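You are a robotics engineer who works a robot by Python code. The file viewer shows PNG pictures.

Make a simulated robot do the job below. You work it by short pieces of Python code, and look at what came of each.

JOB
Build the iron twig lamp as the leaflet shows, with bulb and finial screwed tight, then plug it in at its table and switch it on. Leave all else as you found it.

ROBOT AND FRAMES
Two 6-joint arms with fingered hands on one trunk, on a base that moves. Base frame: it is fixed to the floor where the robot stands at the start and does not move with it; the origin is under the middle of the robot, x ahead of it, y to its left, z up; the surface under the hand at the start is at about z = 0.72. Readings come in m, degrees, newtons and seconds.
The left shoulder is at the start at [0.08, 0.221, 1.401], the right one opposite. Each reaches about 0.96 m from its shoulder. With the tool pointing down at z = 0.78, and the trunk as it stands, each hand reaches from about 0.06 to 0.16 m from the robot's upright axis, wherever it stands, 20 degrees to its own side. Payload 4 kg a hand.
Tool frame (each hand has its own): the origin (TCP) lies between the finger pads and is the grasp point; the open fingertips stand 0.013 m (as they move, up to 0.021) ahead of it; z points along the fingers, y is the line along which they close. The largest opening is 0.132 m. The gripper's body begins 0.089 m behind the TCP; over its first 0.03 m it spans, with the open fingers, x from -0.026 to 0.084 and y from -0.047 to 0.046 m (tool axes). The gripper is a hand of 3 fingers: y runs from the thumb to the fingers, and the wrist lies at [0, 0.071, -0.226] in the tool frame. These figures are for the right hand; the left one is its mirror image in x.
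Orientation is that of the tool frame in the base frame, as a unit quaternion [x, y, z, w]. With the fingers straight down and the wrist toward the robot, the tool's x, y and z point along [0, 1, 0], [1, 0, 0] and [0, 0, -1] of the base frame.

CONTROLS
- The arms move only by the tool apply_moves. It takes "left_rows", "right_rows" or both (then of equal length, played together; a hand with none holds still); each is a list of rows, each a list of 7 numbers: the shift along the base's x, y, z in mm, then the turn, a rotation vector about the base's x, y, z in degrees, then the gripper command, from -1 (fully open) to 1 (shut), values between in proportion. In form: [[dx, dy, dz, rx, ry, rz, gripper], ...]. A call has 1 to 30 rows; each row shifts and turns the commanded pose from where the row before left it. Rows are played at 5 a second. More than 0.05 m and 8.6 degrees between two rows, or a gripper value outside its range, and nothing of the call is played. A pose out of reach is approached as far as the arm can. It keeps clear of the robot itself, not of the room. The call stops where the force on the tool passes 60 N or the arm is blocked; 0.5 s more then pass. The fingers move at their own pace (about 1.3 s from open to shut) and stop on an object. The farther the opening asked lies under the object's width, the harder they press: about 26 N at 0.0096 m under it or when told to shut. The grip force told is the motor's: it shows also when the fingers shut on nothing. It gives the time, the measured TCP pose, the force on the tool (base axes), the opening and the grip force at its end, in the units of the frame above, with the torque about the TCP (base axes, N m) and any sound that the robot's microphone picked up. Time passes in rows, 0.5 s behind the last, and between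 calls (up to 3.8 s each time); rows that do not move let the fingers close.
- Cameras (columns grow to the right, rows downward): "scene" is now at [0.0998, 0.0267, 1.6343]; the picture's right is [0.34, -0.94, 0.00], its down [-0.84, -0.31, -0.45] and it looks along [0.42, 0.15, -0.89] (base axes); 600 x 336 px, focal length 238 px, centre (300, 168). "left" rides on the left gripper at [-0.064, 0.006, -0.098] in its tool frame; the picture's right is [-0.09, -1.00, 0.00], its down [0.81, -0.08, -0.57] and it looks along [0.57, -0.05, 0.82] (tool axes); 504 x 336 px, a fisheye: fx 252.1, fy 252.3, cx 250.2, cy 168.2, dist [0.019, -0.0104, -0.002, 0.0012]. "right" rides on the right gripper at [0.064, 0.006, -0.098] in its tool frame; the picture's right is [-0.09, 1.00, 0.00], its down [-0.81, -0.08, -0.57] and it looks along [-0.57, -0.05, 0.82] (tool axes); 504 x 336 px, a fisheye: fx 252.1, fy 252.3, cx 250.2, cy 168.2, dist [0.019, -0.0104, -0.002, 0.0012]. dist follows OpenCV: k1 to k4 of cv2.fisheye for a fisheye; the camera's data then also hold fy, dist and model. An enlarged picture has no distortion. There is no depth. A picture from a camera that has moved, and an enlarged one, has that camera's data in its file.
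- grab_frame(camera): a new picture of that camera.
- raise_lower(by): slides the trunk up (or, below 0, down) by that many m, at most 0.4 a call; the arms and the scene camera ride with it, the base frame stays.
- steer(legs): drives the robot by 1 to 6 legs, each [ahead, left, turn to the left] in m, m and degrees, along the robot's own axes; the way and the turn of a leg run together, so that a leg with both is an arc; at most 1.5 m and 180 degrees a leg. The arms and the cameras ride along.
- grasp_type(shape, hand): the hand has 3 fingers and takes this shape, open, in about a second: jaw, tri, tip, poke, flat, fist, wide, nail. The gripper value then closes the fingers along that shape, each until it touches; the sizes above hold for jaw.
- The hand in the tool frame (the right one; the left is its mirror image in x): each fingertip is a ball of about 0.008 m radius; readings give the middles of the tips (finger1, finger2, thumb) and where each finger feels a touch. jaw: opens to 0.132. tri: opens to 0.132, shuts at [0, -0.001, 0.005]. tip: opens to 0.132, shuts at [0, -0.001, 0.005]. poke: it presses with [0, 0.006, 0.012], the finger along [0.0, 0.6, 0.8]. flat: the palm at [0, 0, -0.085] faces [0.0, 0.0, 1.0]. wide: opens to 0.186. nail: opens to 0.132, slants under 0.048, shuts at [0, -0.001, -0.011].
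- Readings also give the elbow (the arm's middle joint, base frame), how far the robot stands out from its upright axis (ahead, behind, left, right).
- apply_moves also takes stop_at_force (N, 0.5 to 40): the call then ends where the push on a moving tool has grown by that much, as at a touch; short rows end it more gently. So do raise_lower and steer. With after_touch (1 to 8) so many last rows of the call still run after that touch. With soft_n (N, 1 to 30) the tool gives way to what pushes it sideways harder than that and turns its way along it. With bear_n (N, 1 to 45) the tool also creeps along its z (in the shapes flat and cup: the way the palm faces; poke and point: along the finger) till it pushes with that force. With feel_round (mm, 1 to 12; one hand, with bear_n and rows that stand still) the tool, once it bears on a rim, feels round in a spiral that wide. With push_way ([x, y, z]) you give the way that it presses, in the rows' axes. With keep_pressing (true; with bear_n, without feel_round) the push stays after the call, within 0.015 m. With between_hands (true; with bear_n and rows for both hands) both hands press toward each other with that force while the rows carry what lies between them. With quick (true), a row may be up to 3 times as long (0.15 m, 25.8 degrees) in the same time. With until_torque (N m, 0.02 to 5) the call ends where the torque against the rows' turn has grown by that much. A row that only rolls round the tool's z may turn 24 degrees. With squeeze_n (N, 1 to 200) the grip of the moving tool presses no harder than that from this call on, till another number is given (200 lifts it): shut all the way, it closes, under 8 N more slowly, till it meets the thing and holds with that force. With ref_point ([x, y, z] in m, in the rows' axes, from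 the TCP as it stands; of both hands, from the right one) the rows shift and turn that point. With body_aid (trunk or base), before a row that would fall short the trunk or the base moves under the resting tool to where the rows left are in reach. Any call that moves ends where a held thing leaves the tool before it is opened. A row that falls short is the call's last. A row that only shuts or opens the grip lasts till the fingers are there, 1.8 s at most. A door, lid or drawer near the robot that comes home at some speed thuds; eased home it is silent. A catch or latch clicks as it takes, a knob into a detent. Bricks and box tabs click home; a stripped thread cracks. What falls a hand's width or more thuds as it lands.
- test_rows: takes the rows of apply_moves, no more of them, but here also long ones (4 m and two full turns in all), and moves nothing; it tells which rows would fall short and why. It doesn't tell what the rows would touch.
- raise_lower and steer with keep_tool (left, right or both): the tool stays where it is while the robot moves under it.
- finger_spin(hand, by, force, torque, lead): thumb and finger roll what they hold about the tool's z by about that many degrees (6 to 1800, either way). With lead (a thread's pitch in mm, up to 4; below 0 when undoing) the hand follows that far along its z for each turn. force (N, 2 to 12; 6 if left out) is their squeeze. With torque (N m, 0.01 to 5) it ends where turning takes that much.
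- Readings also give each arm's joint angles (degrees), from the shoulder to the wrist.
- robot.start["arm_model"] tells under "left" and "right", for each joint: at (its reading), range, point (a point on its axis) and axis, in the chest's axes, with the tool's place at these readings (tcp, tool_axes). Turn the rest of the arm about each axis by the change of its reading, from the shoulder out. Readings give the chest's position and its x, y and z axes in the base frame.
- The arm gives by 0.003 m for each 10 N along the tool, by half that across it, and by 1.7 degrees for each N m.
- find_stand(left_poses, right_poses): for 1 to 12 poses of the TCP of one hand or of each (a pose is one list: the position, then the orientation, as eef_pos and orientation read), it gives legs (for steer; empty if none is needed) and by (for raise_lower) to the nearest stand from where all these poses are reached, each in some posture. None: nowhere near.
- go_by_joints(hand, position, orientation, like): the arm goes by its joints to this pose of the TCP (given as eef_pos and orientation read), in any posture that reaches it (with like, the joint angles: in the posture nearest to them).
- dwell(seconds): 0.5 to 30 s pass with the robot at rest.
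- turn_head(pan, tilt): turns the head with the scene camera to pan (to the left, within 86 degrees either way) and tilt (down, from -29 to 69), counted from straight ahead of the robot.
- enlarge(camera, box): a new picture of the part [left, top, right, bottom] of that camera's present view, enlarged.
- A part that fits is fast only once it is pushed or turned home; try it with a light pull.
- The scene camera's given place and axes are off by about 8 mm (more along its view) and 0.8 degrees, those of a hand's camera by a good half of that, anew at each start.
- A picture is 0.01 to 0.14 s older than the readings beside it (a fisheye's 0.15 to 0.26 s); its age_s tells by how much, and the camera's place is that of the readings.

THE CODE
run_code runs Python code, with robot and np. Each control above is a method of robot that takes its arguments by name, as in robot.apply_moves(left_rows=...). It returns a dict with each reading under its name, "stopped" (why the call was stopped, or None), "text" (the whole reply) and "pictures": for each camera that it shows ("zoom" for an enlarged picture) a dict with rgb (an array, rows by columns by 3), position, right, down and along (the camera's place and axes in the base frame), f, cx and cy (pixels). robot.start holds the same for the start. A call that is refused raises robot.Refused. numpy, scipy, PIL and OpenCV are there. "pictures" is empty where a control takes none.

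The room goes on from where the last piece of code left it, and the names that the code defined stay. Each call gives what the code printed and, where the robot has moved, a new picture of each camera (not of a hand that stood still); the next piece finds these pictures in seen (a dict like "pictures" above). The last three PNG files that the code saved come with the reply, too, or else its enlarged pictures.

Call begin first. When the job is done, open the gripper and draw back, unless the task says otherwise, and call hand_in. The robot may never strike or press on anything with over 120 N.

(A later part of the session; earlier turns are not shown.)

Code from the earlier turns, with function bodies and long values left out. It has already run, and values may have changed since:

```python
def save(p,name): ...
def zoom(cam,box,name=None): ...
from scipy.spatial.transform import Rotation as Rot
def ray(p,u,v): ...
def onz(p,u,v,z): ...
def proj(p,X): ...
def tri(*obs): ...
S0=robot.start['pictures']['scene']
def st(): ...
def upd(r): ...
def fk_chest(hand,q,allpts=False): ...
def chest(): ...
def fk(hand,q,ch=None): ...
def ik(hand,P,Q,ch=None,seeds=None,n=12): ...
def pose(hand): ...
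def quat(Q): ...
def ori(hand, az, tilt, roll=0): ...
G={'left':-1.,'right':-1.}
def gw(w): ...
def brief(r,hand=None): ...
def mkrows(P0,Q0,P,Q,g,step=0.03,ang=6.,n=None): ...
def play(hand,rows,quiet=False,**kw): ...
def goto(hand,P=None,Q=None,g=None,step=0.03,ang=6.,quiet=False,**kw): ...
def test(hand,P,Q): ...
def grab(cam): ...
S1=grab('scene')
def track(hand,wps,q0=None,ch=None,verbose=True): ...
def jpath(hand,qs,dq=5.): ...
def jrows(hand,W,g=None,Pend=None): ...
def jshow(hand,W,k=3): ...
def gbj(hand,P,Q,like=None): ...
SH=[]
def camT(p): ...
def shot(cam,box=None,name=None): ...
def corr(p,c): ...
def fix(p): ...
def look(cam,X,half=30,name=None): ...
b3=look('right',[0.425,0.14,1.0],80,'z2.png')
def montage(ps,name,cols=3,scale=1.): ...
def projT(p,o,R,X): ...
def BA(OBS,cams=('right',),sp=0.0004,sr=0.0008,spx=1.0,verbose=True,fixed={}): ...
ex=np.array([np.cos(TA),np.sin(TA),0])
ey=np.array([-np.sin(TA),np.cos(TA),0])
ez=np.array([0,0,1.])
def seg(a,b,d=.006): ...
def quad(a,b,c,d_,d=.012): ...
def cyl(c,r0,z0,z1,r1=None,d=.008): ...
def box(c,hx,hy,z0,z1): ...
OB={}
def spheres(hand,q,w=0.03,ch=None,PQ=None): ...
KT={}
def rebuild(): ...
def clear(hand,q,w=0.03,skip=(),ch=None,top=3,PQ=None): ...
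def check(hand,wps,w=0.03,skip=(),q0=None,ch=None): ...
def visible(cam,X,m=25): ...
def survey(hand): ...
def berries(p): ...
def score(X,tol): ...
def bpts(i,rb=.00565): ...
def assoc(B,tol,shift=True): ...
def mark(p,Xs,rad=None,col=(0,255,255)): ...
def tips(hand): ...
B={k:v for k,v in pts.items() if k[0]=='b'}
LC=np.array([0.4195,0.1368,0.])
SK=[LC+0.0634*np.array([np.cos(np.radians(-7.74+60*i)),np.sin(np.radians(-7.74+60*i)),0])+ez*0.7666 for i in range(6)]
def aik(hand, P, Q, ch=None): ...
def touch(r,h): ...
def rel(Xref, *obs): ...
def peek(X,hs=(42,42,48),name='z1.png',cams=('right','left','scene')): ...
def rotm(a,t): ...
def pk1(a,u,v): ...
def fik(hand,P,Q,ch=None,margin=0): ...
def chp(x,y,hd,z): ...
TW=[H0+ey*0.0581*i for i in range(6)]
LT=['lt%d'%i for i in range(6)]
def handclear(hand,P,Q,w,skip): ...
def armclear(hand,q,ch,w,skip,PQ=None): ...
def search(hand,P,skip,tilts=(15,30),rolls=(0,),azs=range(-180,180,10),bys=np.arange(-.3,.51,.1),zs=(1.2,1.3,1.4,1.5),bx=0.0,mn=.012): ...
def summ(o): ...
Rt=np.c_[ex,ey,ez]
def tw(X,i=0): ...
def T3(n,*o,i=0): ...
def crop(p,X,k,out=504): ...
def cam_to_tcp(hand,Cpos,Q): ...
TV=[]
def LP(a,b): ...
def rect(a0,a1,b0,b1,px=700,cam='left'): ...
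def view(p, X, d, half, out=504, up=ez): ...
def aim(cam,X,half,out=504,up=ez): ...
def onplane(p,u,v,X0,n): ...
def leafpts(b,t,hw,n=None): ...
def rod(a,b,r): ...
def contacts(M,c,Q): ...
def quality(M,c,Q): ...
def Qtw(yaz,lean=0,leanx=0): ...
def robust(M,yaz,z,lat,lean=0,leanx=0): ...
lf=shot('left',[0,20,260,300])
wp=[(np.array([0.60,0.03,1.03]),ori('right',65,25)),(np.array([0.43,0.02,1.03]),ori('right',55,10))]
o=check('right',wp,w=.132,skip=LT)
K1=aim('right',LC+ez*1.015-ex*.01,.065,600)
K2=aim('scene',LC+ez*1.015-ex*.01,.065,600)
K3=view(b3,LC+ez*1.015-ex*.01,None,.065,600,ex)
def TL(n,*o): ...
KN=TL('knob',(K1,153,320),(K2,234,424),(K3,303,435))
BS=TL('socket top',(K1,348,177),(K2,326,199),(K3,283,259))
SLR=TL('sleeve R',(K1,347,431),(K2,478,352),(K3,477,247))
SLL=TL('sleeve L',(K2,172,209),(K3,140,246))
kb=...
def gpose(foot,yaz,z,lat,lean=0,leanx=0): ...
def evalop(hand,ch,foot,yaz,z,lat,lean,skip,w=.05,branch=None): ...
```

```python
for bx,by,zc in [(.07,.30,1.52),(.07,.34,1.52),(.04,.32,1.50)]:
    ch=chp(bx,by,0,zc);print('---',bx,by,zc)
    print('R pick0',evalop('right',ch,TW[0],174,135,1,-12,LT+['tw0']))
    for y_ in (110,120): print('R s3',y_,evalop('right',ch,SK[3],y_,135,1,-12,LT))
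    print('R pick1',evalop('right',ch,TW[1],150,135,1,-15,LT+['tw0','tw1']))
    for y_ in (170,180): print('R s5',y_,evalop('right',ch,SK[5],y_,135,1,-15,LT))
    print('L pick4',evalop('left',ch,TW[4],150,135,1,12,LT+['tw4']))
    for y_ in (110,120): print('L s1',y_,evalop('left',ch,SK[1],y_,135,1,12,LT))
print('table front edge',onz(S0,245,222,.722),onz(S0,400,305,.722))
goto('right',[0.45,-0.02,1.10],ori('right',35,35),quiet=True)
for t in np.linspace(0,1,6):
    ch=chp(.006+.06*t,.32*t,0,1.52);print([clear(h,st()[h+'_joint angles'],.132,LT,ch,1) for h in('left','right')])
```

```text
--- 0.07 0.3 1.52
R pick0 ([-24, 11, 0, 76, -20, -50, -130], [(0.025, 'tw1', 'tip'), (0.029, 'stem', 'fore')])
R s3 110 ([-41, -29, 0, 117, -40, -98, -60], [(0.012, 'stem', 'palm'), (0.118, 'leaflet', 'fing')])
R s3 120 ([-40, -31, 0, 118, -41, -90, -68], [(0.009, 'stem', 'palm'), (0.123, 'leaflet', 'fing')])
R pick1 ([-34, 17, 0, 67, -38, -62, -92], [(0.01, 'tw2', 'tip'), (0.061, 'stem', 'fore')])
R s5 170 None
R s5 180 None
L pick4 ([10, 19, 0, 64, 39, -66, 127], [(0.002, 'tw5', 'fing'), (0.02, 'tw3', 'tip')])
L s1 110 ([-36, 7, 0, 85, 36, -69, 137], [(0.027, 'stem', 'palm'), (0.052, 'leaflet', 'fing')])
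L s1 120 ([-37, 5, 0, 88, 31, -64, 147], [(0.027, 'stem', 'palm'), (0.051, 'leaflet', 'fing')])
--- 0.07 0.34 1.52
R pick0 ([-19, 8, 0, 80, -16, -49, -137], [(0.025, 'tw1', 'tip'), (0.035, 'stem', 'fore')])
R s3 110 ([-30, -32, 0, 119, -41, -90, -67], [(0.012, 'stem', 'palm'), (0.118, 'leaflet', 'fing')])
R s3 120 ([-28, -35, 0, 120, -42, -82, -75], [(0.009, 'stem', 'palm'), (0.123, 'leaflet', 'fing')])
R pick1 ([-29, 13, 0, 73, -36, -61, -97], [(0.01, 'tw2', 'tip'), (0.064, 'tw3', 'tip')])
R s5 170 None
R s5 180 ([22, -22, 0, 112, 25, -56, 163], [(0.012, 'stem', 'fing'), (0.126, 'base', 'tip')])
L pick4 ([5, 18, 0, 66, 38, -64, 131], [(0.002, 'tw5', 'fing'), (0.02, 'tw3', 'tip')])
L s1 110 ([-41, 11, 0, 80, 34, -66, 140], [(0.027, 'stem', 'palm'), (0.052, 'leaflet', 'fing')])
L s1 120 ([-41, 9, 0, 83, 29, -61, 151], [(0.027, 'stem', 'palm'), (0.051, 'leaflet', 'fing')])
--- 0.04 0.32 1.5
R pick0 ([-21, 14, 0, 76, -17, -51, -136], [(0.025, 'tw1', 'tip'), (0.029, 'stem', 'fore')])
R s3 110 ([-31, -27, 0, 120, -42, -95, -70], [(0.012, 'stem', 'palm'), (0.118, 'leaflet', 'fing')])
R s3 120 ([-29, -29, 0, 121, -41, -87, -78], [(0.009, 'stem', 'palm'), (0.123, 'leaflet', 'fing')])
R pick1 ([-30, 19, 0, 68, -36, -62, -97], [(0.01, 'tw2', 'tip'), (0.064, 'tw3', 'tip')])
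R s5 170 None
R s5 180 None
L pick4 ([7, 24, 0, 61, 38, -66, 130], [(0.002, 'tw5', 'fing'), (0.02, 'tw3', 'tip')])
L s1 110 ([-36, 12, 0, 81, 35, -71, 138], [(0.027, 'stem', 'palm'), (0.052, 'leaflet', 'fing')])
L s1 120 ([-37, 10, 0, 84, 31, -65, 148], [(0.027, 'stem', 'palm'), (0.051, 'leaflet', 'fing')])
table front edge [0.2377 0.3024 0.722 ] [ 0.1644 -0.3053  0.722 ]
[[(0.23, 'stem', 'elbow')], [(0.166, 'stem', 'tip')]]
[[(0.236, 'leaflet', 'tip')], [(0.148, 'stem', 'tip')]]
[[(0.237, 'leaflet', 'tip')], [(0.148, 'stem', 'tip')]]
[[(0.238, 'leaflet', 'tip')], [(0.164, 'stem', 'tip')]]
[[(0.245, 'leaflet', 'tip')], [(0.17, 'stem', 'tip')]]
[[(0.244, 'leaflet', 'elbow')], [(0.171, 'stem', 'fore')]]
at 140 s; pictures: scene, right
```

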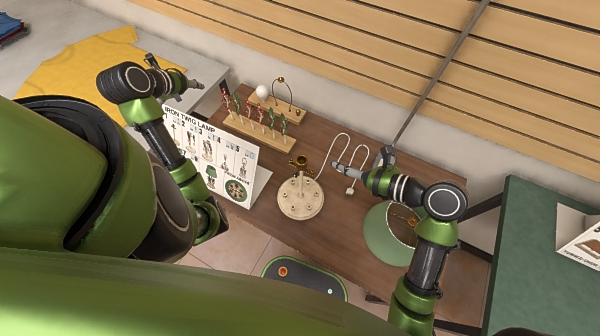

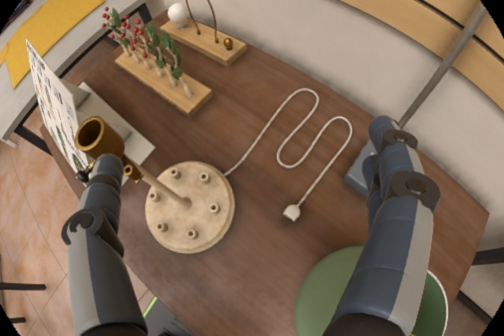

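```python
r=upd(robot.raise_lower(by=0.10))
r=upd(robot.steer(legs=[[0.06,0.32,0]]));brief(r);print(r['robot x, y, heading'],r['chest position'],r['stopped'])
upd(robot.dwell(seconds=.5))
p1=look('right',LC+ez*.767,50);p2=look('scene',LC+ez*.767,50);p3=look('right',TW[2]+ez*.12,55)
montage([mark(p1,SK),mark(p2,SK),mark(p3,B.values())],'z1.png',3)
```

```text
l P [0.5073 0.8651 1.2204] F [-0.1, -0.7, 0.3] T [0.0, 0.0, 0.01] w 0.1317 g 0.0 q [48, 12, 0, 130, 37, -100, 104]
r P [0.5106 0.2952 1.1991] F [-0.4, 0.1, 0.4] T [-0.01, 0.0, -0.04] w 0.1316 g 0.1 q [-8, -10, 0, 139, 59, -94, 66]
[0.0607, 0.3169, 0.2] [0.0611, 0.3157, 1.5198] None
at 145 s; pictures: scene, right, left, z1.png
```

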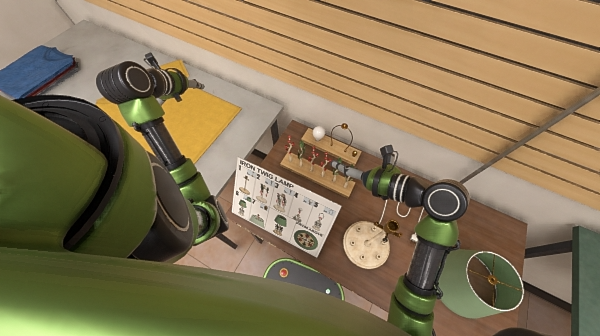

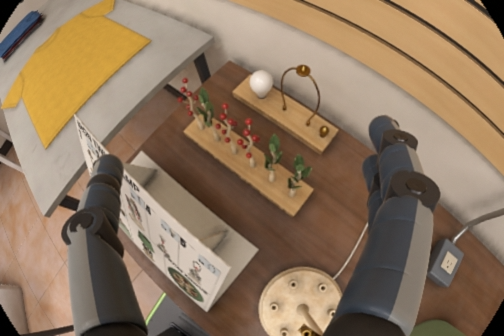

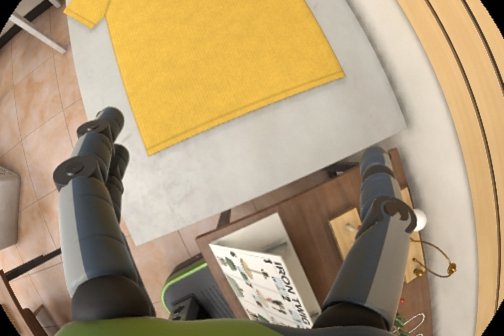

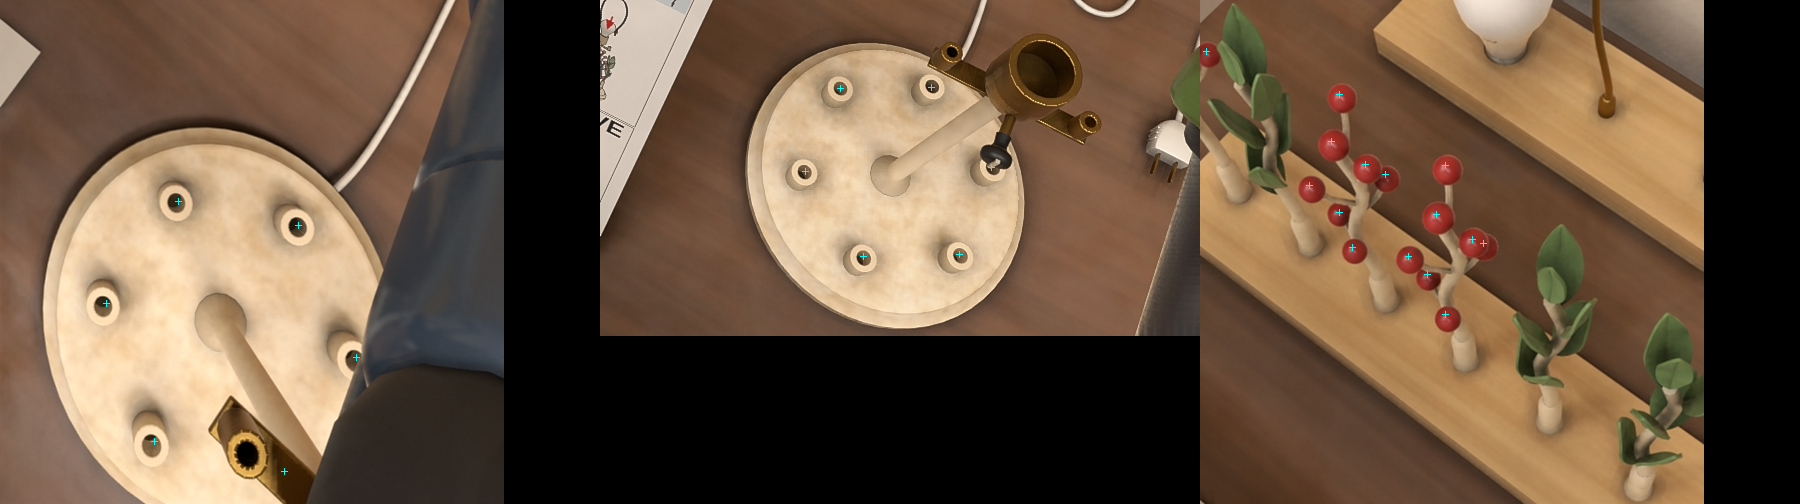

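```python
def jcheck(hand,q,w=.132,skip=None):
    W=jpath(hand,[q],4);cs=[clear(hand,x,w,LT if skip is None else skip,None,1)[0] for x in W];i=int(np.argmin([c[0] for c in cs]))
    oth='left' if hand=='right' else 'right';N2,C2,R2=spheres(oth,st()[oth+'_joint angles'],.132)
    dd=min((np.linalg.norm(spheres(hand,x,w)[1][:,None]-C2[None],axis=2)-spheres(hand,x,w)[2][:,None]-R2[None]).min() for x in W)
    print('joint path min',cs[i],i,len(W),'arm-arm',round(dd,3),'end',cs[-1]);return min(cs[i][0],dd)
def armarm(ql,qr,wl=.132,wr=.06):
    _,C1,R1_=spheres('left',ql,wl);_,C2,R2=spheres('right',qr,wr);return round(float((np.linalg.norm(C1[:,None]-C2[None],axis=2)-R1_[:,None]-R2[None]).min()),3)
def spin_from(p,i,A,Bp,Cp):
    o=np.array([(Rt.T@(onz(p,*uv,TW[i][2]+h/1000)-TW[i]))[:2]*1000 for uv,h in zip((A,Bp,Cp),(191,179,154.5))])
    m=np.array([(14.5,8.5),(0,-17),(-15,8.7)]);a=m-m.mean(0);b=o-o.mean(0)
    th=np.arctan2((a[:,0]*b[:,1]-a[:,1]*b[:,0]).sum(),(a*b).sum());return np.degrees(th),o.mean(0)
print(spin_from(TV[0],0,(252,82),(388,345),(120,322)),spin_from(TV[1],1,(322,90),(336,388),(101,248)),spin_from(TV[3],4,(316,100),(324,398),(91,262)))
Pg,Qg=gpose(TW[0],174,135,1,-12)
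Ph=Pg+ez*.25;qh=[q for q in fik('right',Ph,Qg) if q[5]<0][0];print(qh);jcheck('right',qh)
qg=[q for q in fik('right',Pg,Qg) if q[5]<0][0]
for P_,az,t in [((0.56,0.52,1.03),-35,35),((0.58,0.52,1.02),-20,40),((0.58,0.52,1.02),0,45),((0.62,0.50,1.0),-50,20)]:
    s=[q for q in fik('left',np.array(P_),ori('left',az,t),margin=3) if q[5]<0]
    print(P_,az,t,[(np.round(q).astype(int).tolist(),clear('left',q,.132,LT,top=1),armarm(q,qg)) for q in s[:1]])
```

```text
(np.float64(24.174348413751357), array([-0.5344, -0.2742])) (np.float64(-1.0006291352135714), array([-0.1454,  1.1365])) (np.float64(-1.5826247625528056), array([-1.6237,  0.2386]))
[ -21.426    18.0526    0.      109.6167  -13.6666  -88.3029 -145.3293]
joint path min (0.093, 'stem', 'elbow') 45 53 arm-arm 0.29 end (0.094, 'stem', 'elbow')
(0.56, 0.52, 1.03) -35 35 [([25, -6, 0, 105, 65, -108, 26], [(0.064, 'leaflet', 'fing')], 0.148)]
(0.58, 0.52, 1.02) -20 40 [([19, -9, 0, 109, 60, -92, 38], [(0.079, 'leaflet', 'fing')], 0.142)]
(0.58, 0.52, 1.02) 0 45 [([10, -14, 0, 116, 50, -73, 60], [(0.075, 'leaflet', 'fing')], 0.128)]
(0.62, 0.5, 1.0) -50 20 [([23, 10, 0, 73, 71, -112, -1], [(0.044, 'tw4', 'tip')], 0.139)]
at 145 s; pictures: none, as the robot has not moved
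```

```python
def safe(hand,wps,w=.05,skip=None,mn=.015,held=None):
    q=np.array(st()[hand+'_joint angles'],float);P0,Q0=pose(hand);worst=(9,);oth='left' if hand=='right' else 'right';qo=st()[oth+'_joint angles'];aa=9;hw=(9,)
    skip=LT if skip is None else skip
    for k,(P,Q) in enumerate(wps):
        P=np.array(P,float);rv=Rot.from_matrix(Q@Q0.T).as_rotvec();n=max(1,int(max(np.linalg.norm(P-P0)/.012,np.linalg.norm(rv)/.06)))
        for i in range(1,n+1):
            Pi,Qi=P0+(P-P0)*i/n,Rot.from_rotvec(rv*i/n).as_matrix()@Q0
            s=sorted(fik(hand,Pi,Qi,None,.5),key=lambda x:np.abs(x-q).max())
            if not s or np.abs(s[0]-q).max()>30: print('UNREACHABLE wp',k,i,n,np.round(q),[np.round(x) for x in s]);return False
            q=s[0];c=clear(hand,q,w,skip,None,1,(Pi,Qi))[0]
            if c[0]<worst[0]: worst=c+(k,i,n)
            aa=min(aa,armarm(q,qo,w,st()[oth+'_width']) if hand=='left' else armarm(qo,q,st()[oth+'_width'],w))
            if held is not None:
                C=Pi+held[:,:3]@Qi.T
                for kk,t in KT.items():
                    if kk in skip: continue
                    d=(t.query(C)[0]-held[:,3]).min()
                    if d<hw[0]: hw=(round(float(d),3),kk,k,i)
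        P0,Q0=P,Q
    print('clear',worst,'arm-arm',aa,'end q',np.round(q).astype(int).tolist(),'held',hw if held is not None else '')
    return worst[0]>=mn and aa>.02 and hw[0]>.003
def run(hand,wps,g=None,step=.03,ang=6.,**kw):
    P0,Q0=pose(hand);rows=[]
    for P,Q in wps:
        rows+=mkrows(P0,Q0,np.array(P,float),Q,G[hand] if g is None else g,step,ang);P0,Q0=np.array(P,float),Q
    r=play(hand,rows,**kw);p,R=pose(hand)
    print('  err mm',np.round((p-P0)*1000,1),'deg',np.round(Rot.from_matrix(R@Q0.T).as_rotvec(degrees=True),2))
    for l in r['text'].split('\n'):
        if any(s in l for s in('reach','sound','heard','microphone','left the','slip')): print('  !',l)
    return r
r=gbj('right',Ph,Qg,qh)
wl=[((0.58,0.70,1.12),ori('left',0,45)),((0.58,0.53,1.03),ori('left',-28,35))]
if safe('left',wl,.132): run('left',wl)
wr=[(Pg+ez*.09,Qg)]
if safe('right',wr,.055): run('right',wr,g=gw(.052))
upd(robot.dwell(seconds=.5))
a=aim('right',TW[0]+ez*.15,.05);b_=aim('left',TW[0]+ez*.14,.07)
def twpts(i,spin,off=(0,0)):
    R=Rt@Rot.from_euler('z',spin,degrees=True).as_matrix()
    return [TW[i]+R@np.array(x)/1000+Rt@np.array([*off,0])/1000*x[2]/175 for x in [(14.5,8.5,191),(0,-17,179),(-15,8.7,154.5),(15,-8.5,141),(0,0,188),(0,0,0)]]
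montage([mark(a,twpts(0,24)),mark(b_,twpts(0,24))],'z1.png')
```

```text
r P [0.6329 0.29   1.1342] F [0.3, -0.1, 0.0] T [0.03, 0.0, 0.0] w 0.1317 g 0.1 q [-22, 17, 0, 111, -14, -89, -145]
clear (0.078, 'leaflet', 'fing', 1, 16, 16) arm-arm 0.165 end q [24, -6, 0, 105, 65, -101, 29] held 
l P [0.5793 0.5307 1.0304] F [-0.4, 0.1, 0.9] T [-0.02, 0.03, -0.03] w 0.1317 g 0.0 q [24, -7, 0, 106, 65, -101, 29]
  err mm [-0.7  0.7  0.4] deg [ 0.07 -0.31 -0.12]
clear (0.028, 'tw0', 'tip', 0, 13, 13) arm-arm 0.142 end q [-22, 10, 0, 92, -15, -64, -139] held 
r P [0.6324 0.2885 0.9748] F [0.2, -0.2, -0.4] T [0.0, 0.01, 0.02] w 0.0513 g 0.1 q [-22, 9, 0, 94, -15, -64, -139]
  err mm [-0.4 -1.4  0.2] deg [-0.06  0.1  -0.  ]
at 157 s; pictures: scene, right, left, z1.png
```

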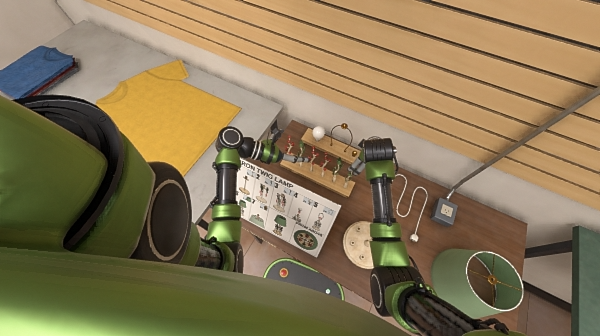

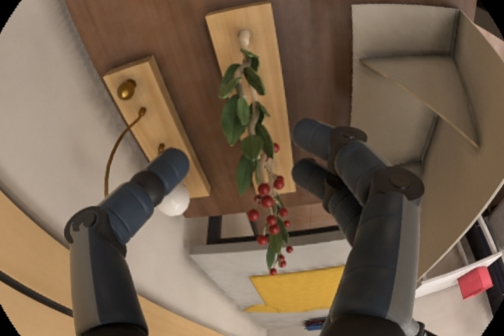

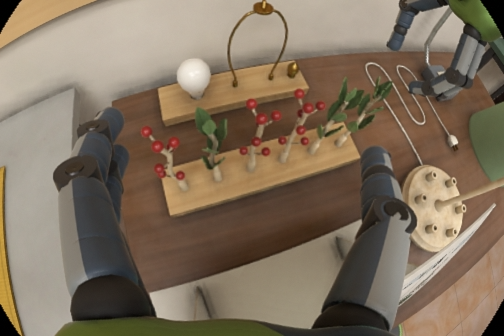

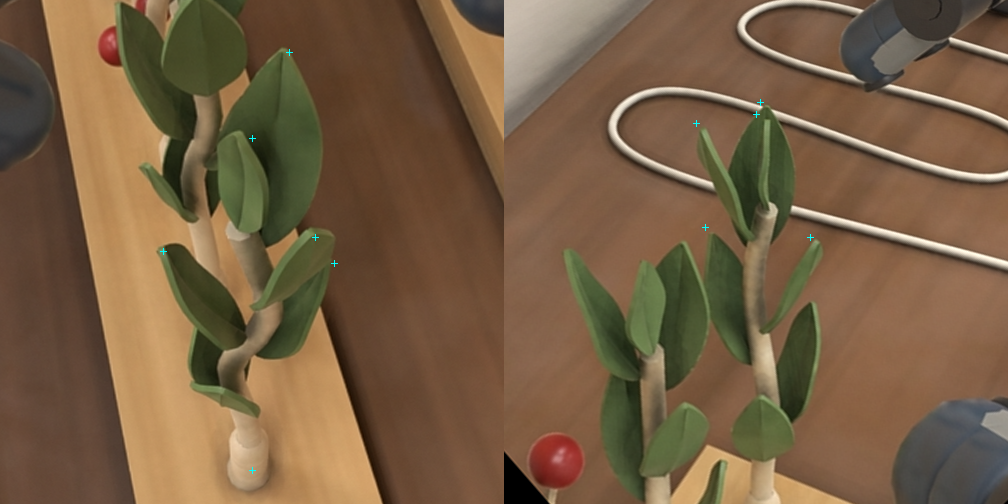

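```python
def settle(hand,P,Q=None,tol=.0008,n=3,**kw):
    for i in range(n):
        p,R=pose(hand)
        if np.linalg.norm(p-P)<tol: break
        play(hand,mkrows(p,R,P,R if Q is None else Q,G[hand],n=1)+[[0,0,0,0,0,0,G[hand]]],quiet=True,**kw)
    print('  settled',np.round((pose(hand)[0]-P)*1000,1))
Pg=Pg-ex*.0007
r=run('right',[(Pg,Qg)],step=.01,stop_at_force=2.5)
if not r['stopped']:
    settle('right',Pg,Qg)
    ims=[aim('right',TW[0]+ez*.145,.04),aim('left',TW[0]+ez*.14,.06)]
    r=play('right',[[0,0,0,0,0,0,gw(.038)]]*2+[[0,0,0,0,0,0,1]]*3,squeeze_n=5);print(touch(r,'right'),r['right_fingertips'])
    ims+=[aim('right',TW[0]+ez*.145,.04),aim('left',TW[0]+ez*.14,.06)]
    montage(ims,'z1.png',2)
```

```text
r P [0.6302 0.2919 0.884 ] F [-0.1, -0.7, 0.2] T [0.01, 0.0, -0.02] w 0.052 g 0.0 q [-22, 10, 0, 78, -18, -50, -133]
  err mm [-1.9  1.9 -0.6] deg [-0.06  0.1  -0.  ]
  settled [ 0.3  0.4 -0.3]
r P [0.6323 0.2904 0.8843] F [-0.4, -0.3, 0.0] T [0.03, 0.03, 0.01] w 0.0205 g 3.1 q [-21, 10, 0, 78, -18, -49, -134]
[] [[0.0119, 0.0083, 0.0063], [-0.0126, 0.024, 0.0067], [0.0002, -0.0229, 0.0044]]
at 165 s; pictures: scene, right, z1.png
```

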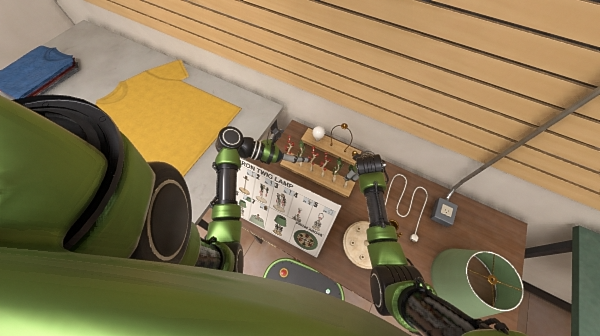

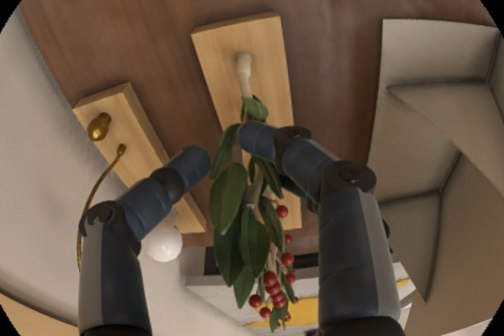

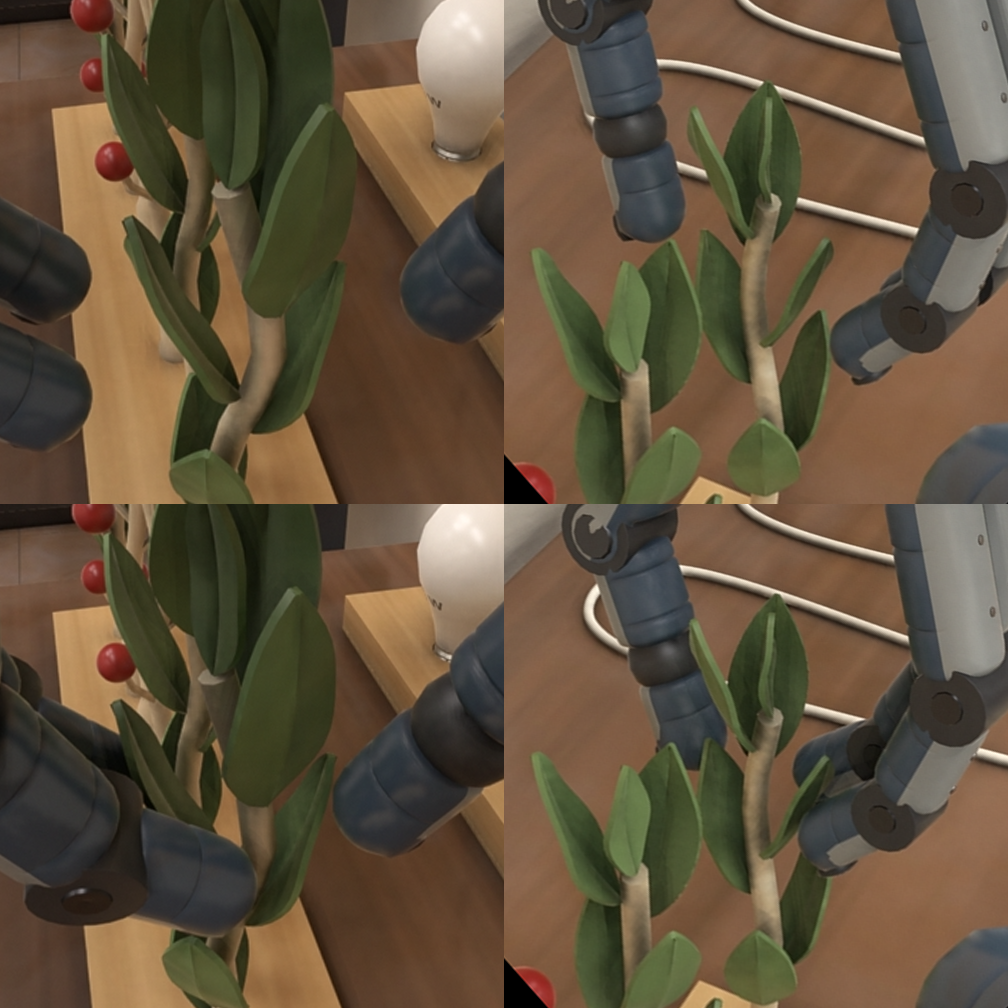

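```python
def intool(hand,X,p=None):
    P,Q=pose(hand) if p is None else p['tool'][hand];return np.round(Q.T@(X-P)*1000,1)
for n,a,b2_ in [('Ctip',(127,218),(322,240)),('Dtip',(343,263),(203,232)),('Cbase',(236,402),(264,342)),('Btip',(329,107),(265,83)),('stemtop',(233,188),(264,203))]:
    X=T3(n,(ims[0],*a),(ims[1],*b2_));print('   tool',intool('right',X,ims[0]))
r=play('right',[[0,0,0,0,0,0,gw(.048)]]*4)
ims=[aim('right',TW[0]+ez*.145,.04),aim('left',TW[0]+ez*.14,.05)]
montage(ims,'z1.png',2)
```

```text
Ctip (array([-18.8,   2.1, 153.6]), 18.9, 174) [0.2 0.2]
   tool [ -4.8  18.5 -13.9]
Dtip (array([ 14.6,  -1.1, 140. ]), 14.6, -4) [0.7 0.7]
   tool [ -2.1 -15.1  -0.5]
Cbase (array([ -3.1,  -0.9, 109.6]), 3.3, -163) [0.2 0.2]
   tool [ 6.1  2.6 28.8]
Btip (array([  5. , -15.4, 178.4]), 16.2, -72) [0.4 0.4]
   tool [  4.4  -7.1 -41.2]
stemtop (array([ -3.1,   0.5, 157.4]), 3.1, 170) [0.3 0.3]
   tool [ -5.7   2.6 -17.5]
r P [0.6323 0.2904 0.8842] F [1.0, 0.6, 0.1] T [0.01, -0.04, -0.04] w 0.0483 g 0.1 q [-21, 10, 0, 78, -18, -49, -134]
at 166 s; pictures: scene, right, z1.png
```

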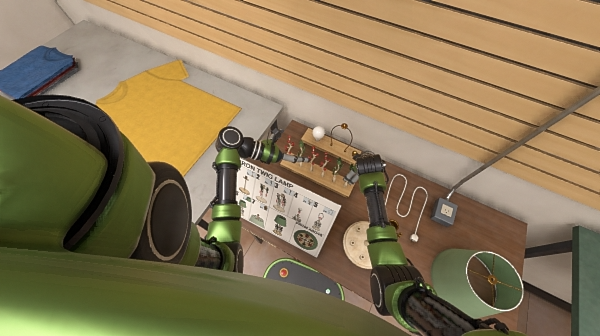

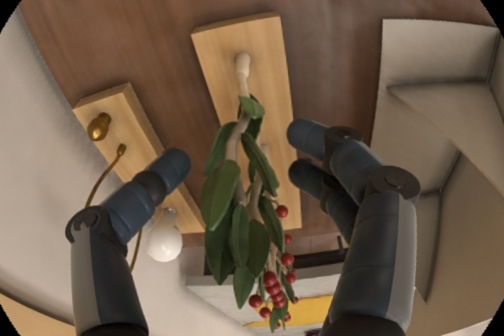

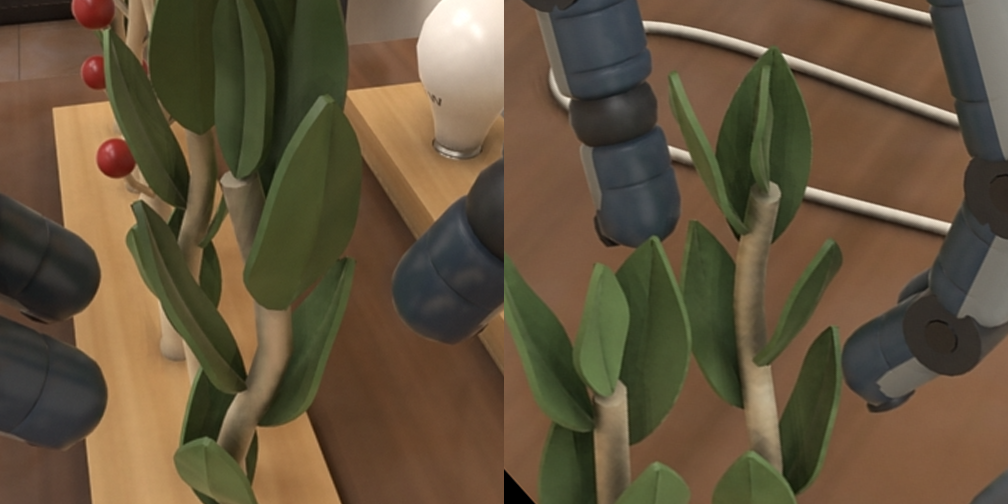

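```python
P0_,Q0_=pose('right');Pg2=P0_-Qg[:,0]*.0022-Qg[:,1]*.001+ez*.001
settle('right',Pg2,Qg)
def ft(r,h): print('   tips',np.round(np.array(r[h+'_fingertips'])*1000,1).tolist(),touch(r,h))
for w_ in (.034,.028,.022,.016):
    r=play('right',[[0,0,0,0,0,0,gw(w_)]]*3,squeeze_n=8);ft(r,'right')
ims=[aim('right',TW[0]+ez*.145,.04),aim('left',TW[0]+ez*.14,.05)]
montage(ims,'z1.png',2)
```

```text
settled [ 0.8 -0.5  0.1]
r P [0.6346 0.2919 0.8859] F [0.1, -0.4, 0.0] T [0.02, 0.0, -0.03] w 0.0345 g 0.0 q [-22, 10, 0, 78, -18, -50, -134]
   tips [[11.6, 24.4, 4.8], [-11.8, 24.5, 6.2], [0.1, -25.6, 3.8]] []
r P [0.6346 0.2919 0.8857] F [0.5, 0.1, 0.5] T [-0.03, -0.01, 0.02] w 0.0296 g 4.0 q [-22, 10, 0, 78, -18, -50, -134]
   tips [[12.1, 20.0, 4.7], [-11.9, 21.8, 4.7], [0.8, -23.2, 2.8]] ['right_touch: [-, [-0.0114, 0.0154, 0.003], [-0.001, -0.0151, 0.0019]]']
r P [0.6346 0.2919 0.8857] F [0.6, -1.2, 0.0] T [-0.02, 0.02, 0.02] w 0.0263 g 5.4 q [-22, 10, 0, 78, -18, -50, -134]
   tips [[11.8, 18.3, 4.2], [-11.9, 21.8, 4.7], [-0.8, -20.5, 4.2]] ['right_touch: [[0.0057, 0.0139, 0.0051], [-0.0114, 0.0172, 0.0028], [-0.0015, -0.0141, 0.0016]]']
r P [0.6346 0.2919 0.8857] F [-0.3, 0.2, 0.5] T [-0.01, -0.01, 0.01] w 0.0263 g 5.6 q [-22, 10, 0, 78, -18, -50, -134]
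   tips [[11.8, 18.3, 4.2], [-11.9, 21.8, 4.7], [-0.8, -20.5, 4.2]] ['right_touch: [[0.0068, 0.0139, 0.0043], [-0.0107, 0.0171, 0.0033], [-0.001, -0.0137, 0.0028]]']
at 173 s; pictures: scene, right, z1.png
```

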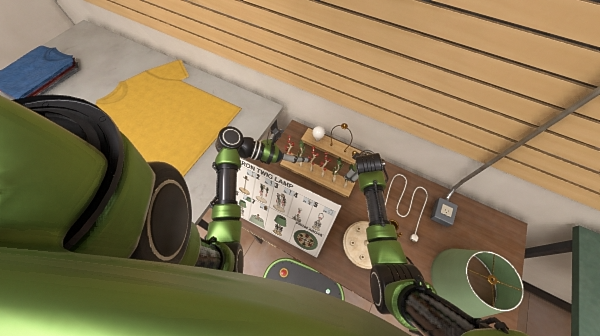

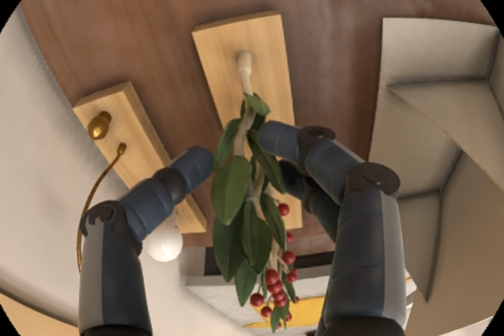

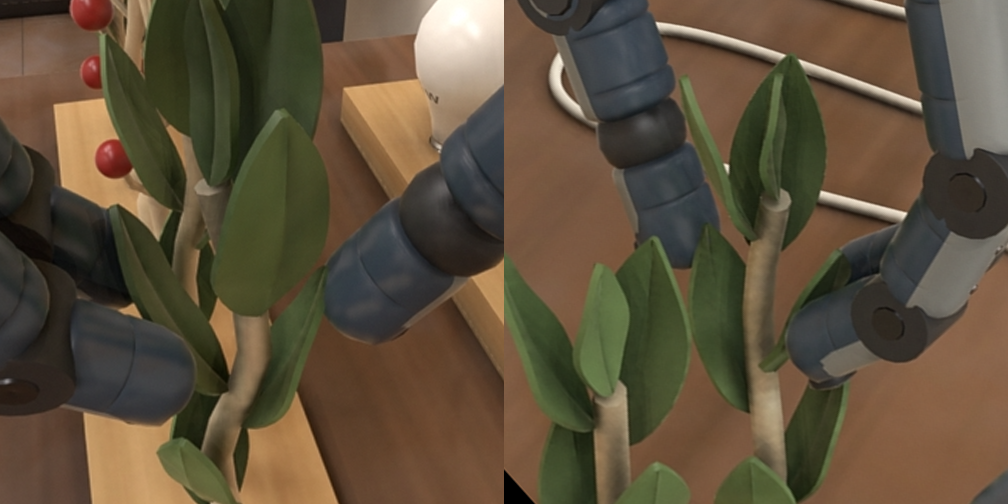

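```python
r=play('right',[[0,0,0,0,0,0,gw(.042)]]*3,quiet=True)
Pg3=pose('right')[0]-Qg[:,0]*.0025-ez*.001
settle('right',Pg3,Qg)
for w_ in (.030,.024,.016):
    r=play('right',[[0,0,0,0,0,0,gw(w_)]]*3,squeeze_n=8);ft(r,'right')
ims=[aim('right',TW[0]+ez*.145,.04),aim('left',TW[0]+ez*.14,.05)]
montage(ims,'z1.png',2)
```

```text
settled [-1.   0.1 -0. ]
r P [0.6342 0.2945 0.8853] F [0.1, -0.7, -1.0] T [0.01, -0.01, 0.01] w 0.0295 g 0.1 q [-22, 10, 0, 77, -18, -50, -133]
   tips [[12.5, 22.5, 4.8], [-11.5, 22.9, 5.3], [-0.9, -24.2, 3.8]] []
r P [0.6342 0.2945 0.8852] F [-0.4, 0.3, -0.5] T [-0.01, 0.01, 0.01] w 0.0268 g 5.3 q [-22, 10, 0, 77, -18, -50, -133]
   tips [[12.4, 20.2, 4.4], [-12.7, 20.8, 5.3], [-0.2, -20.8, 3.2]] ['right_touch: [[0.0072, 0.0151, 0.0041], [-0.0097, 0.0144, 0.0032], [-0.0007, -0.0147, 0.0032]]']
r P [0.6342 0.2945 0.8852] F [-0.1, 0.1, 0.4] T [0.0, -0.01, 0.0] w 0.0264 g 5.7 q [-22, 10, 0, 77, -18, -50, -133]
   tips [[12.4, 20.2, 4.4], [-12.7, 20.8, 5.3], [-0.2, -20.8, 3.2]] ['right_touch: [[0.0073, 0.0157, 0.0045], [-0.0086, 0.0151, 0.0026], [-0.0011, -0.0147, 0.0032]]']
at 180 s; pictures: scene, right, z1.png
```

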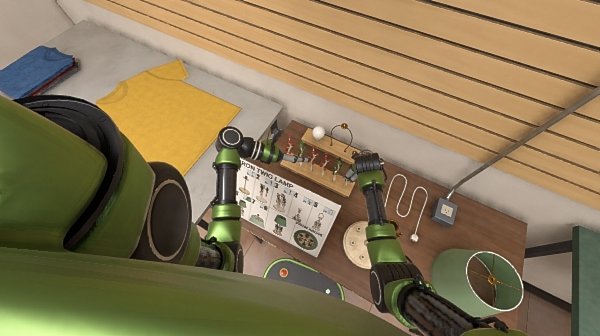

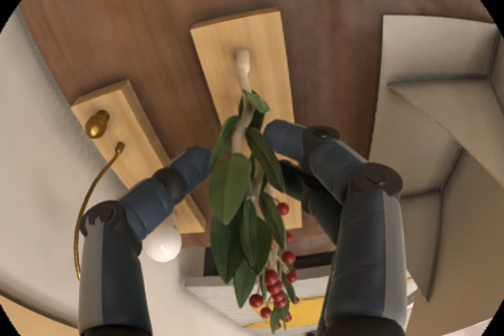

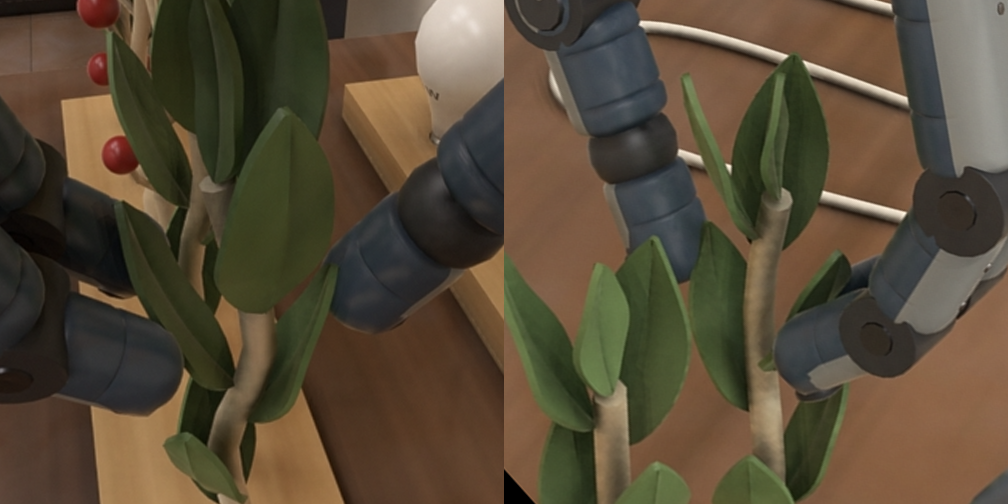

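```python
r=play('right',[[0,0,0,0,0,0,1]]*4,squeeze_n=11);ft(r,'right')
a0=aim('right',TW[0]+ez*.02,.03)
r=play('right',[[0,0,1.75,0,0,0,1]]*4+[[0,0,0,0,0,0,1]]*2,stop_at_force=4);ft(r,'right')
montage([a0,aim('right',TW[0]+ez*.02,.03),aim('right',TW[0]+ez*.15,.04),aim('left',TW[0]+ez*.02,.03)],'z1.png',2)
```

```text
r P [0.6341 0.2945 0.8851] F [-0.8, 0.0, 0.2] T [0.02, 0.02, -0.02] w 0.0268 g 7.7 q [-22, 10, 0, 77, -18, -50, -133]
   tips [[12.4, 20.2, 4.4], [-12.7, 20.8, 5.3], [0.1, -21.6, 2.2]] ['right_touch: [[0.0072, 0.0151, 0.0052], [-0.0104, 0.0156, 0.0036], [-0.0002, -0.0136, 0.002]]']
r P [0.6336 0.2948 0.8916] F [0.1, 0.1, -0.2] T [-0.02, 0.07, 0.0] w 0.0268 g 8.1 q [-22, 10, 0, 78, -18, -51, -134]
   tips [[12.4, 20.2, 4.4], [-12.7, 20.8, 5.3], [0.1, -21.6, 2.2]] ['right_touch: [[0.007, 0.0156, 0.0043], [-0.0097, 0.0156, 0.0033], [-0.0021, -0.0143, 0.0025]]']
at 183 s; pictures: scene, right, z1.png
```

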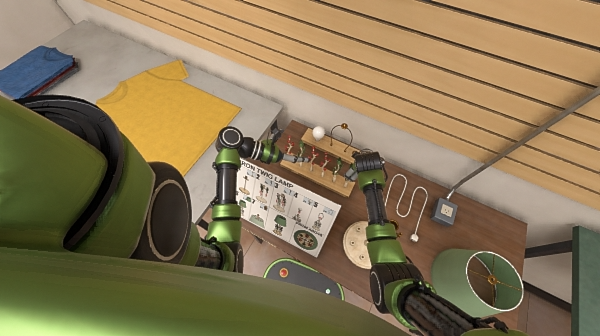

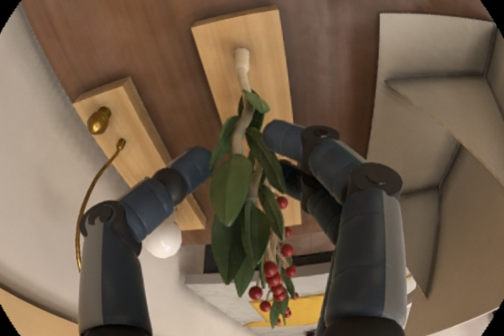

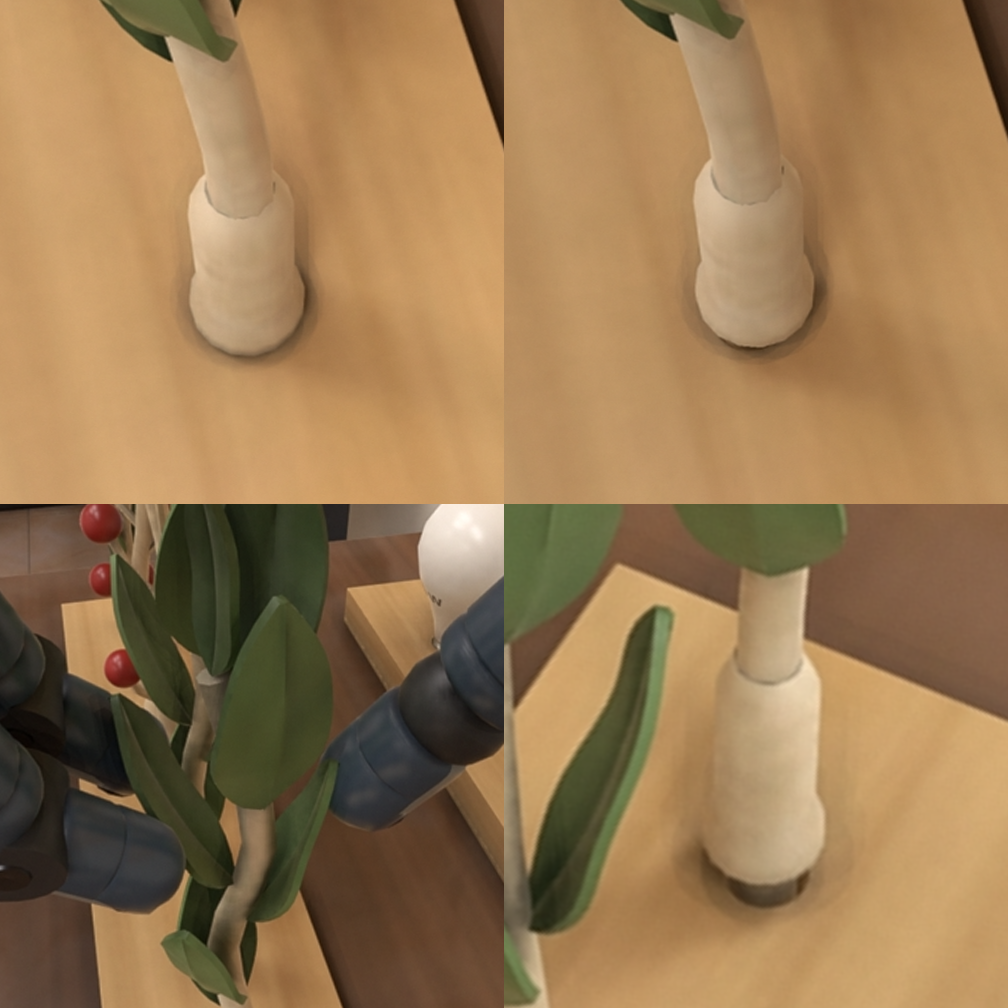

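```python
Pgr,Qgr=pose('right');footT=Qgr.T@(TW[0]+ez*.0065-Pgr)
r=play('right',[[0,0,2.5,0,0,0,1]]*6+[[0,0,5,0,0,0,1]]*4+[[0,0,0,0,0,0,1]]*2,stop_at_force=4);ft(r,'right')
def foot(hand): P,Q=pose(hand);return P+Q@footT
F_=foot('right');print(F_)
ims=[aim('right',F_+ez*.01,.03),aim('left',F_+ez*.01,.03),aim('scene',F_+ez*.01,.03)]
montage([mark(p,[F_,F_-ez*.015,F_+ez*.03]) for p in ims],'z1.png',3)
```

```text
r P [0.6346 0.2957 0.9266] F [-0.7, -0.4, 0.4] T [-0.03, -0.02, 0.01] w 0.0249 g 8.0 q [-22, 10, 0, 85, -17, -56, -136]
   tips [[12.4, 20.2, 4.4], [-11.3, 20.1, 5.3], [-0.3, -21.0, 3.8]] ['right_touch: [[0.0074, 0.0147, 0.0046], [-0.0096, 0.0158, 0.0028], [-0.0006, -0.0152, 0.0031]]']
[0.6342 0.2927 0.7867]
at 185 s; pictures: scene, right, z1.png
```

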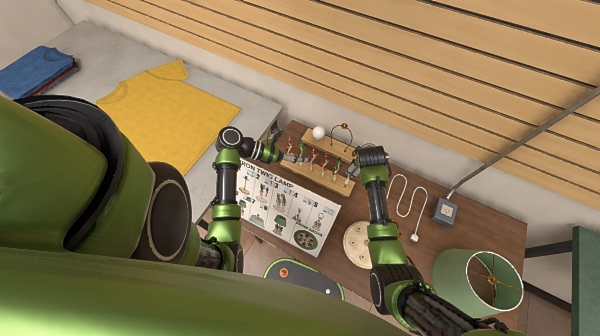

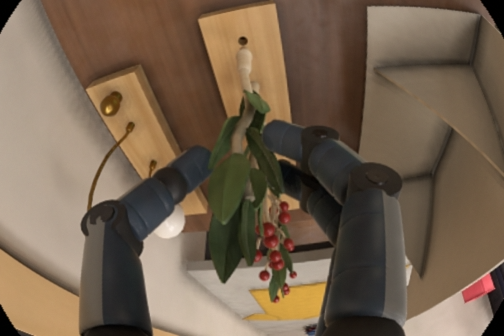

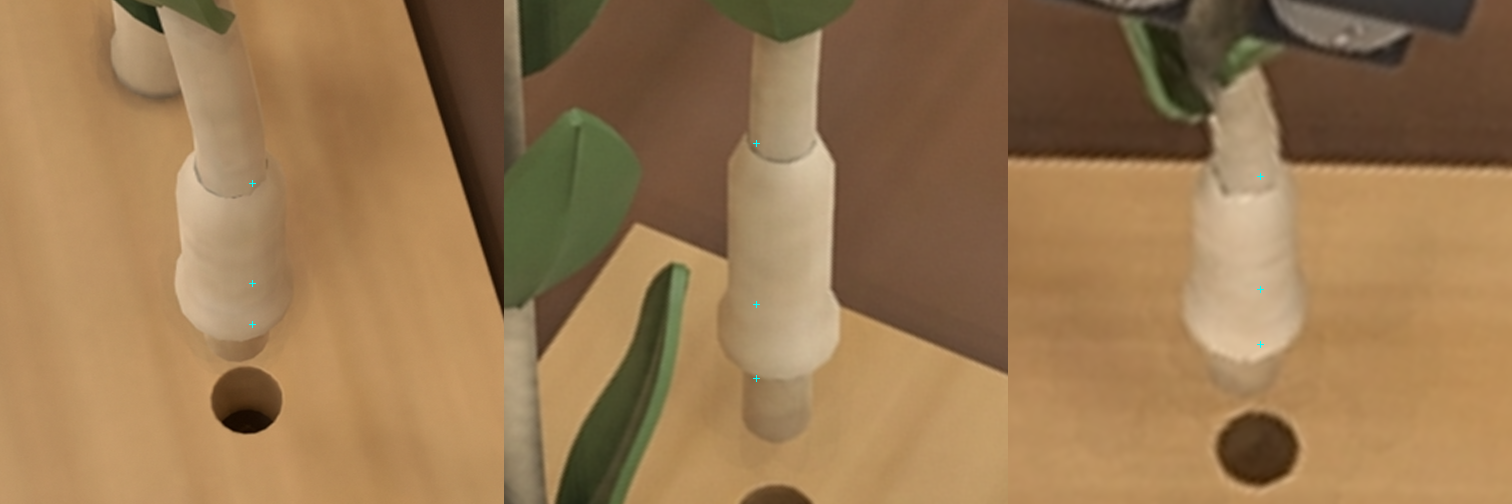

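```python
Xf=T3('flange',(ims[0],233,282),(ims[1],275,323),(ims[2],237,308))
Xc=T3('ctop',(ims[0],231,167),(ims[1],278,140),(ims[2],237,170))
Xt=T3('tip',(ims[0],236,334),(ims[1],272,415),(ims[2],236,366))
print('hole',tri((ims[0],246,400),(ims[2],249,447)))
P_,Q_=pose('right');footT=Q_.T@(Xf-ez*.002-P_)
top=P_+Q_[:,2]*.0045-ey*.003*0;print(footT,'axis',(Xc-Xt)/np.linalg.norm(Xc-Xt))
axT=Q_.T@ez
def heldmodel(): return np.array([[*(footT+axT*h),r_] for h,r_ in [(-.016,.004),(0,.007),(.03,.007),(.06,.012),(.09,.018),(.12,.02),(.15,.02),(.18,.02)]])
def Rz(a): return Rot.from_euler('z',a,degrees=True).as_matrix()
def at(F,Q): return (np.array(F,float)-Q@footT,Q)
Qp=Rz(-64)@Qgr
wps=[at([.61,.26,.86],Qgr),at([.52,.235,.87],Rz(-15)@Qgr),at([.40,.235,.85],Rz(-35)@Qgr),at([.335,.19,.83],Rz(-55)@Qgr),at(SK[3]+ez*.03-ex*.01,Qp)]
print(safe('right',wps,.027,LT+['tw0'],held=heldmodel()))
wps2=[at([.60,.24,.90],Qgr),at([.56,.10,.95],Rz(-20)@Qgr),at([.46,.02,.93],Rz(-35)@Qgr),at([.35,.04,.87],Rz(-50)@Qgr),at([.325,.13,.82],Rz(-60)@Qgr),at(SK[3]+ez*.03-ex*.01,Qp)]
print(safe('right',wps2,.027,LT+['tw0'],held=heldmodel()))
```

```text
flange (array([-1.9,  2.2, 41. ]), 2.9, 130) [0.6 0.9 0.7]
ctop (array([-1.6,  2.1, 75.4]), 2.7, 128) [0.6 1.4 1.2]
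tip (array([-1.4,  2.2, 22.5]), 2.6, 121) [0.6 1.2 1.3]
hole (array([0.6335, 0.2926, 0.7428]), array([0.0007, 0.0007]))
[0.0319 0.0019 0.1389] axis [-0.0055 -0.002   1.    ]
clear (0.001, 'stem', 'fing', 3, 4, 6) arm-arm 0.15 end q [-35, -31, 0, 124, -41, -98, -67] held (0.01, 'base', 4, 4)
False
clear (0.02, 'tw1', 'tip', 0, 1, 10) arm-arm 0.15 end q [-35, -31, 0, 124, -41, -98, -67] held (0.01, 'base', 5, 2)
True
at 185 s; pictures: none, as the robot has not moved
```

```python
r=run('right',wps2,step=.02,ang=4,stop_at_force=5);ft(r,'right')
def cansee(hand,P,Q,X):
    o=SH[[i for i,x in enumerate(SH) if x['cam']==hand and 'dist' in x][-1]];P_,Q_=o['tool'][hand];R=Q@Q_.T
    q=dict(o);q['position']=P+R@(o['position']-P_)
    for k in('right','down','along'): q[k]=R@o[k]
    return np.round(proj(q,X)),round(float(np.linalg.norm(X-q['position'])),2)
shot('left');shot('right')
for P_,az,t in [((0.53,0.26,0.99),30,85),((0.54,0.25,0.97),30,75),((0.53,0.25,1.0),20,70),((0.56,0.25,1.0),-10,60)]:
    P_=np.array(P_);Q_=ori('left',az,t);print(P_,az,t,cansee('left',P_,Q_,SK[3]))
    print(safe('left',[((0.57,0.42,1.05),ori('left',0,55)),(P_,Q_)],.132))
```

```text
r P [0.3496 0.1441 0.9384] F [-0.1, 0.2, 0.5] T [-0.02, 0.01, 0.0] w 0.0254 g 8.3 q [-35, -32, 0, 124, -41, -98, -67]
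  err mm [ 0.2 -0.5 -0.6] deg [-0.05  0.13  0.47]
   tips [[12.4, 18.7, 4.6], [-11.3, 20.1, 5.3], [-0.3, -21.0, 3.8]] ['right_touch: [[0.0066, 0.0158, 0.0053], [-0.0102, 0.0139, 0.0024], [-0.0011, -0.0144, 0.0029]]']
[0.53 0.26 0.99] 30 85 (array([243., 204.]), 0.43)
clear (0.03, 'leaflet', 'tip', 1, 14, 14) arm-arm 0.093 end q [-34, 5, 0, 102, 14, -69, 151] held 
True
[0.54 0.25 0.97] 30 75 (array([232., 244.]), 0.41)
clear (0.036, 'leaflet', 'fing', 1, 15, 15) arm-arm 0.065 end q [-39, 4, 0, 98, 3, -60, 153] held 
True
[0.53 0.25 1.  ] 20 70 (array([256., 245.]), 0.42)
clear (0.043, 'leaflet', 'tip', 1, 15, 15) arm-arm 0.062 end q [-40, 2, 0, 105, 6, -63, 142] held 
True
[0.56 0.25 1.  ] -10 60 (array([316., 268.]), 0.43)
clear (0.067, 'tw0', 'tip', 1, 14, 14) arm-arm 0.106 end q [-31, 0, 0, 104, 30, -66, 98] held 
True
at 214 s; pictures: scene, right
```

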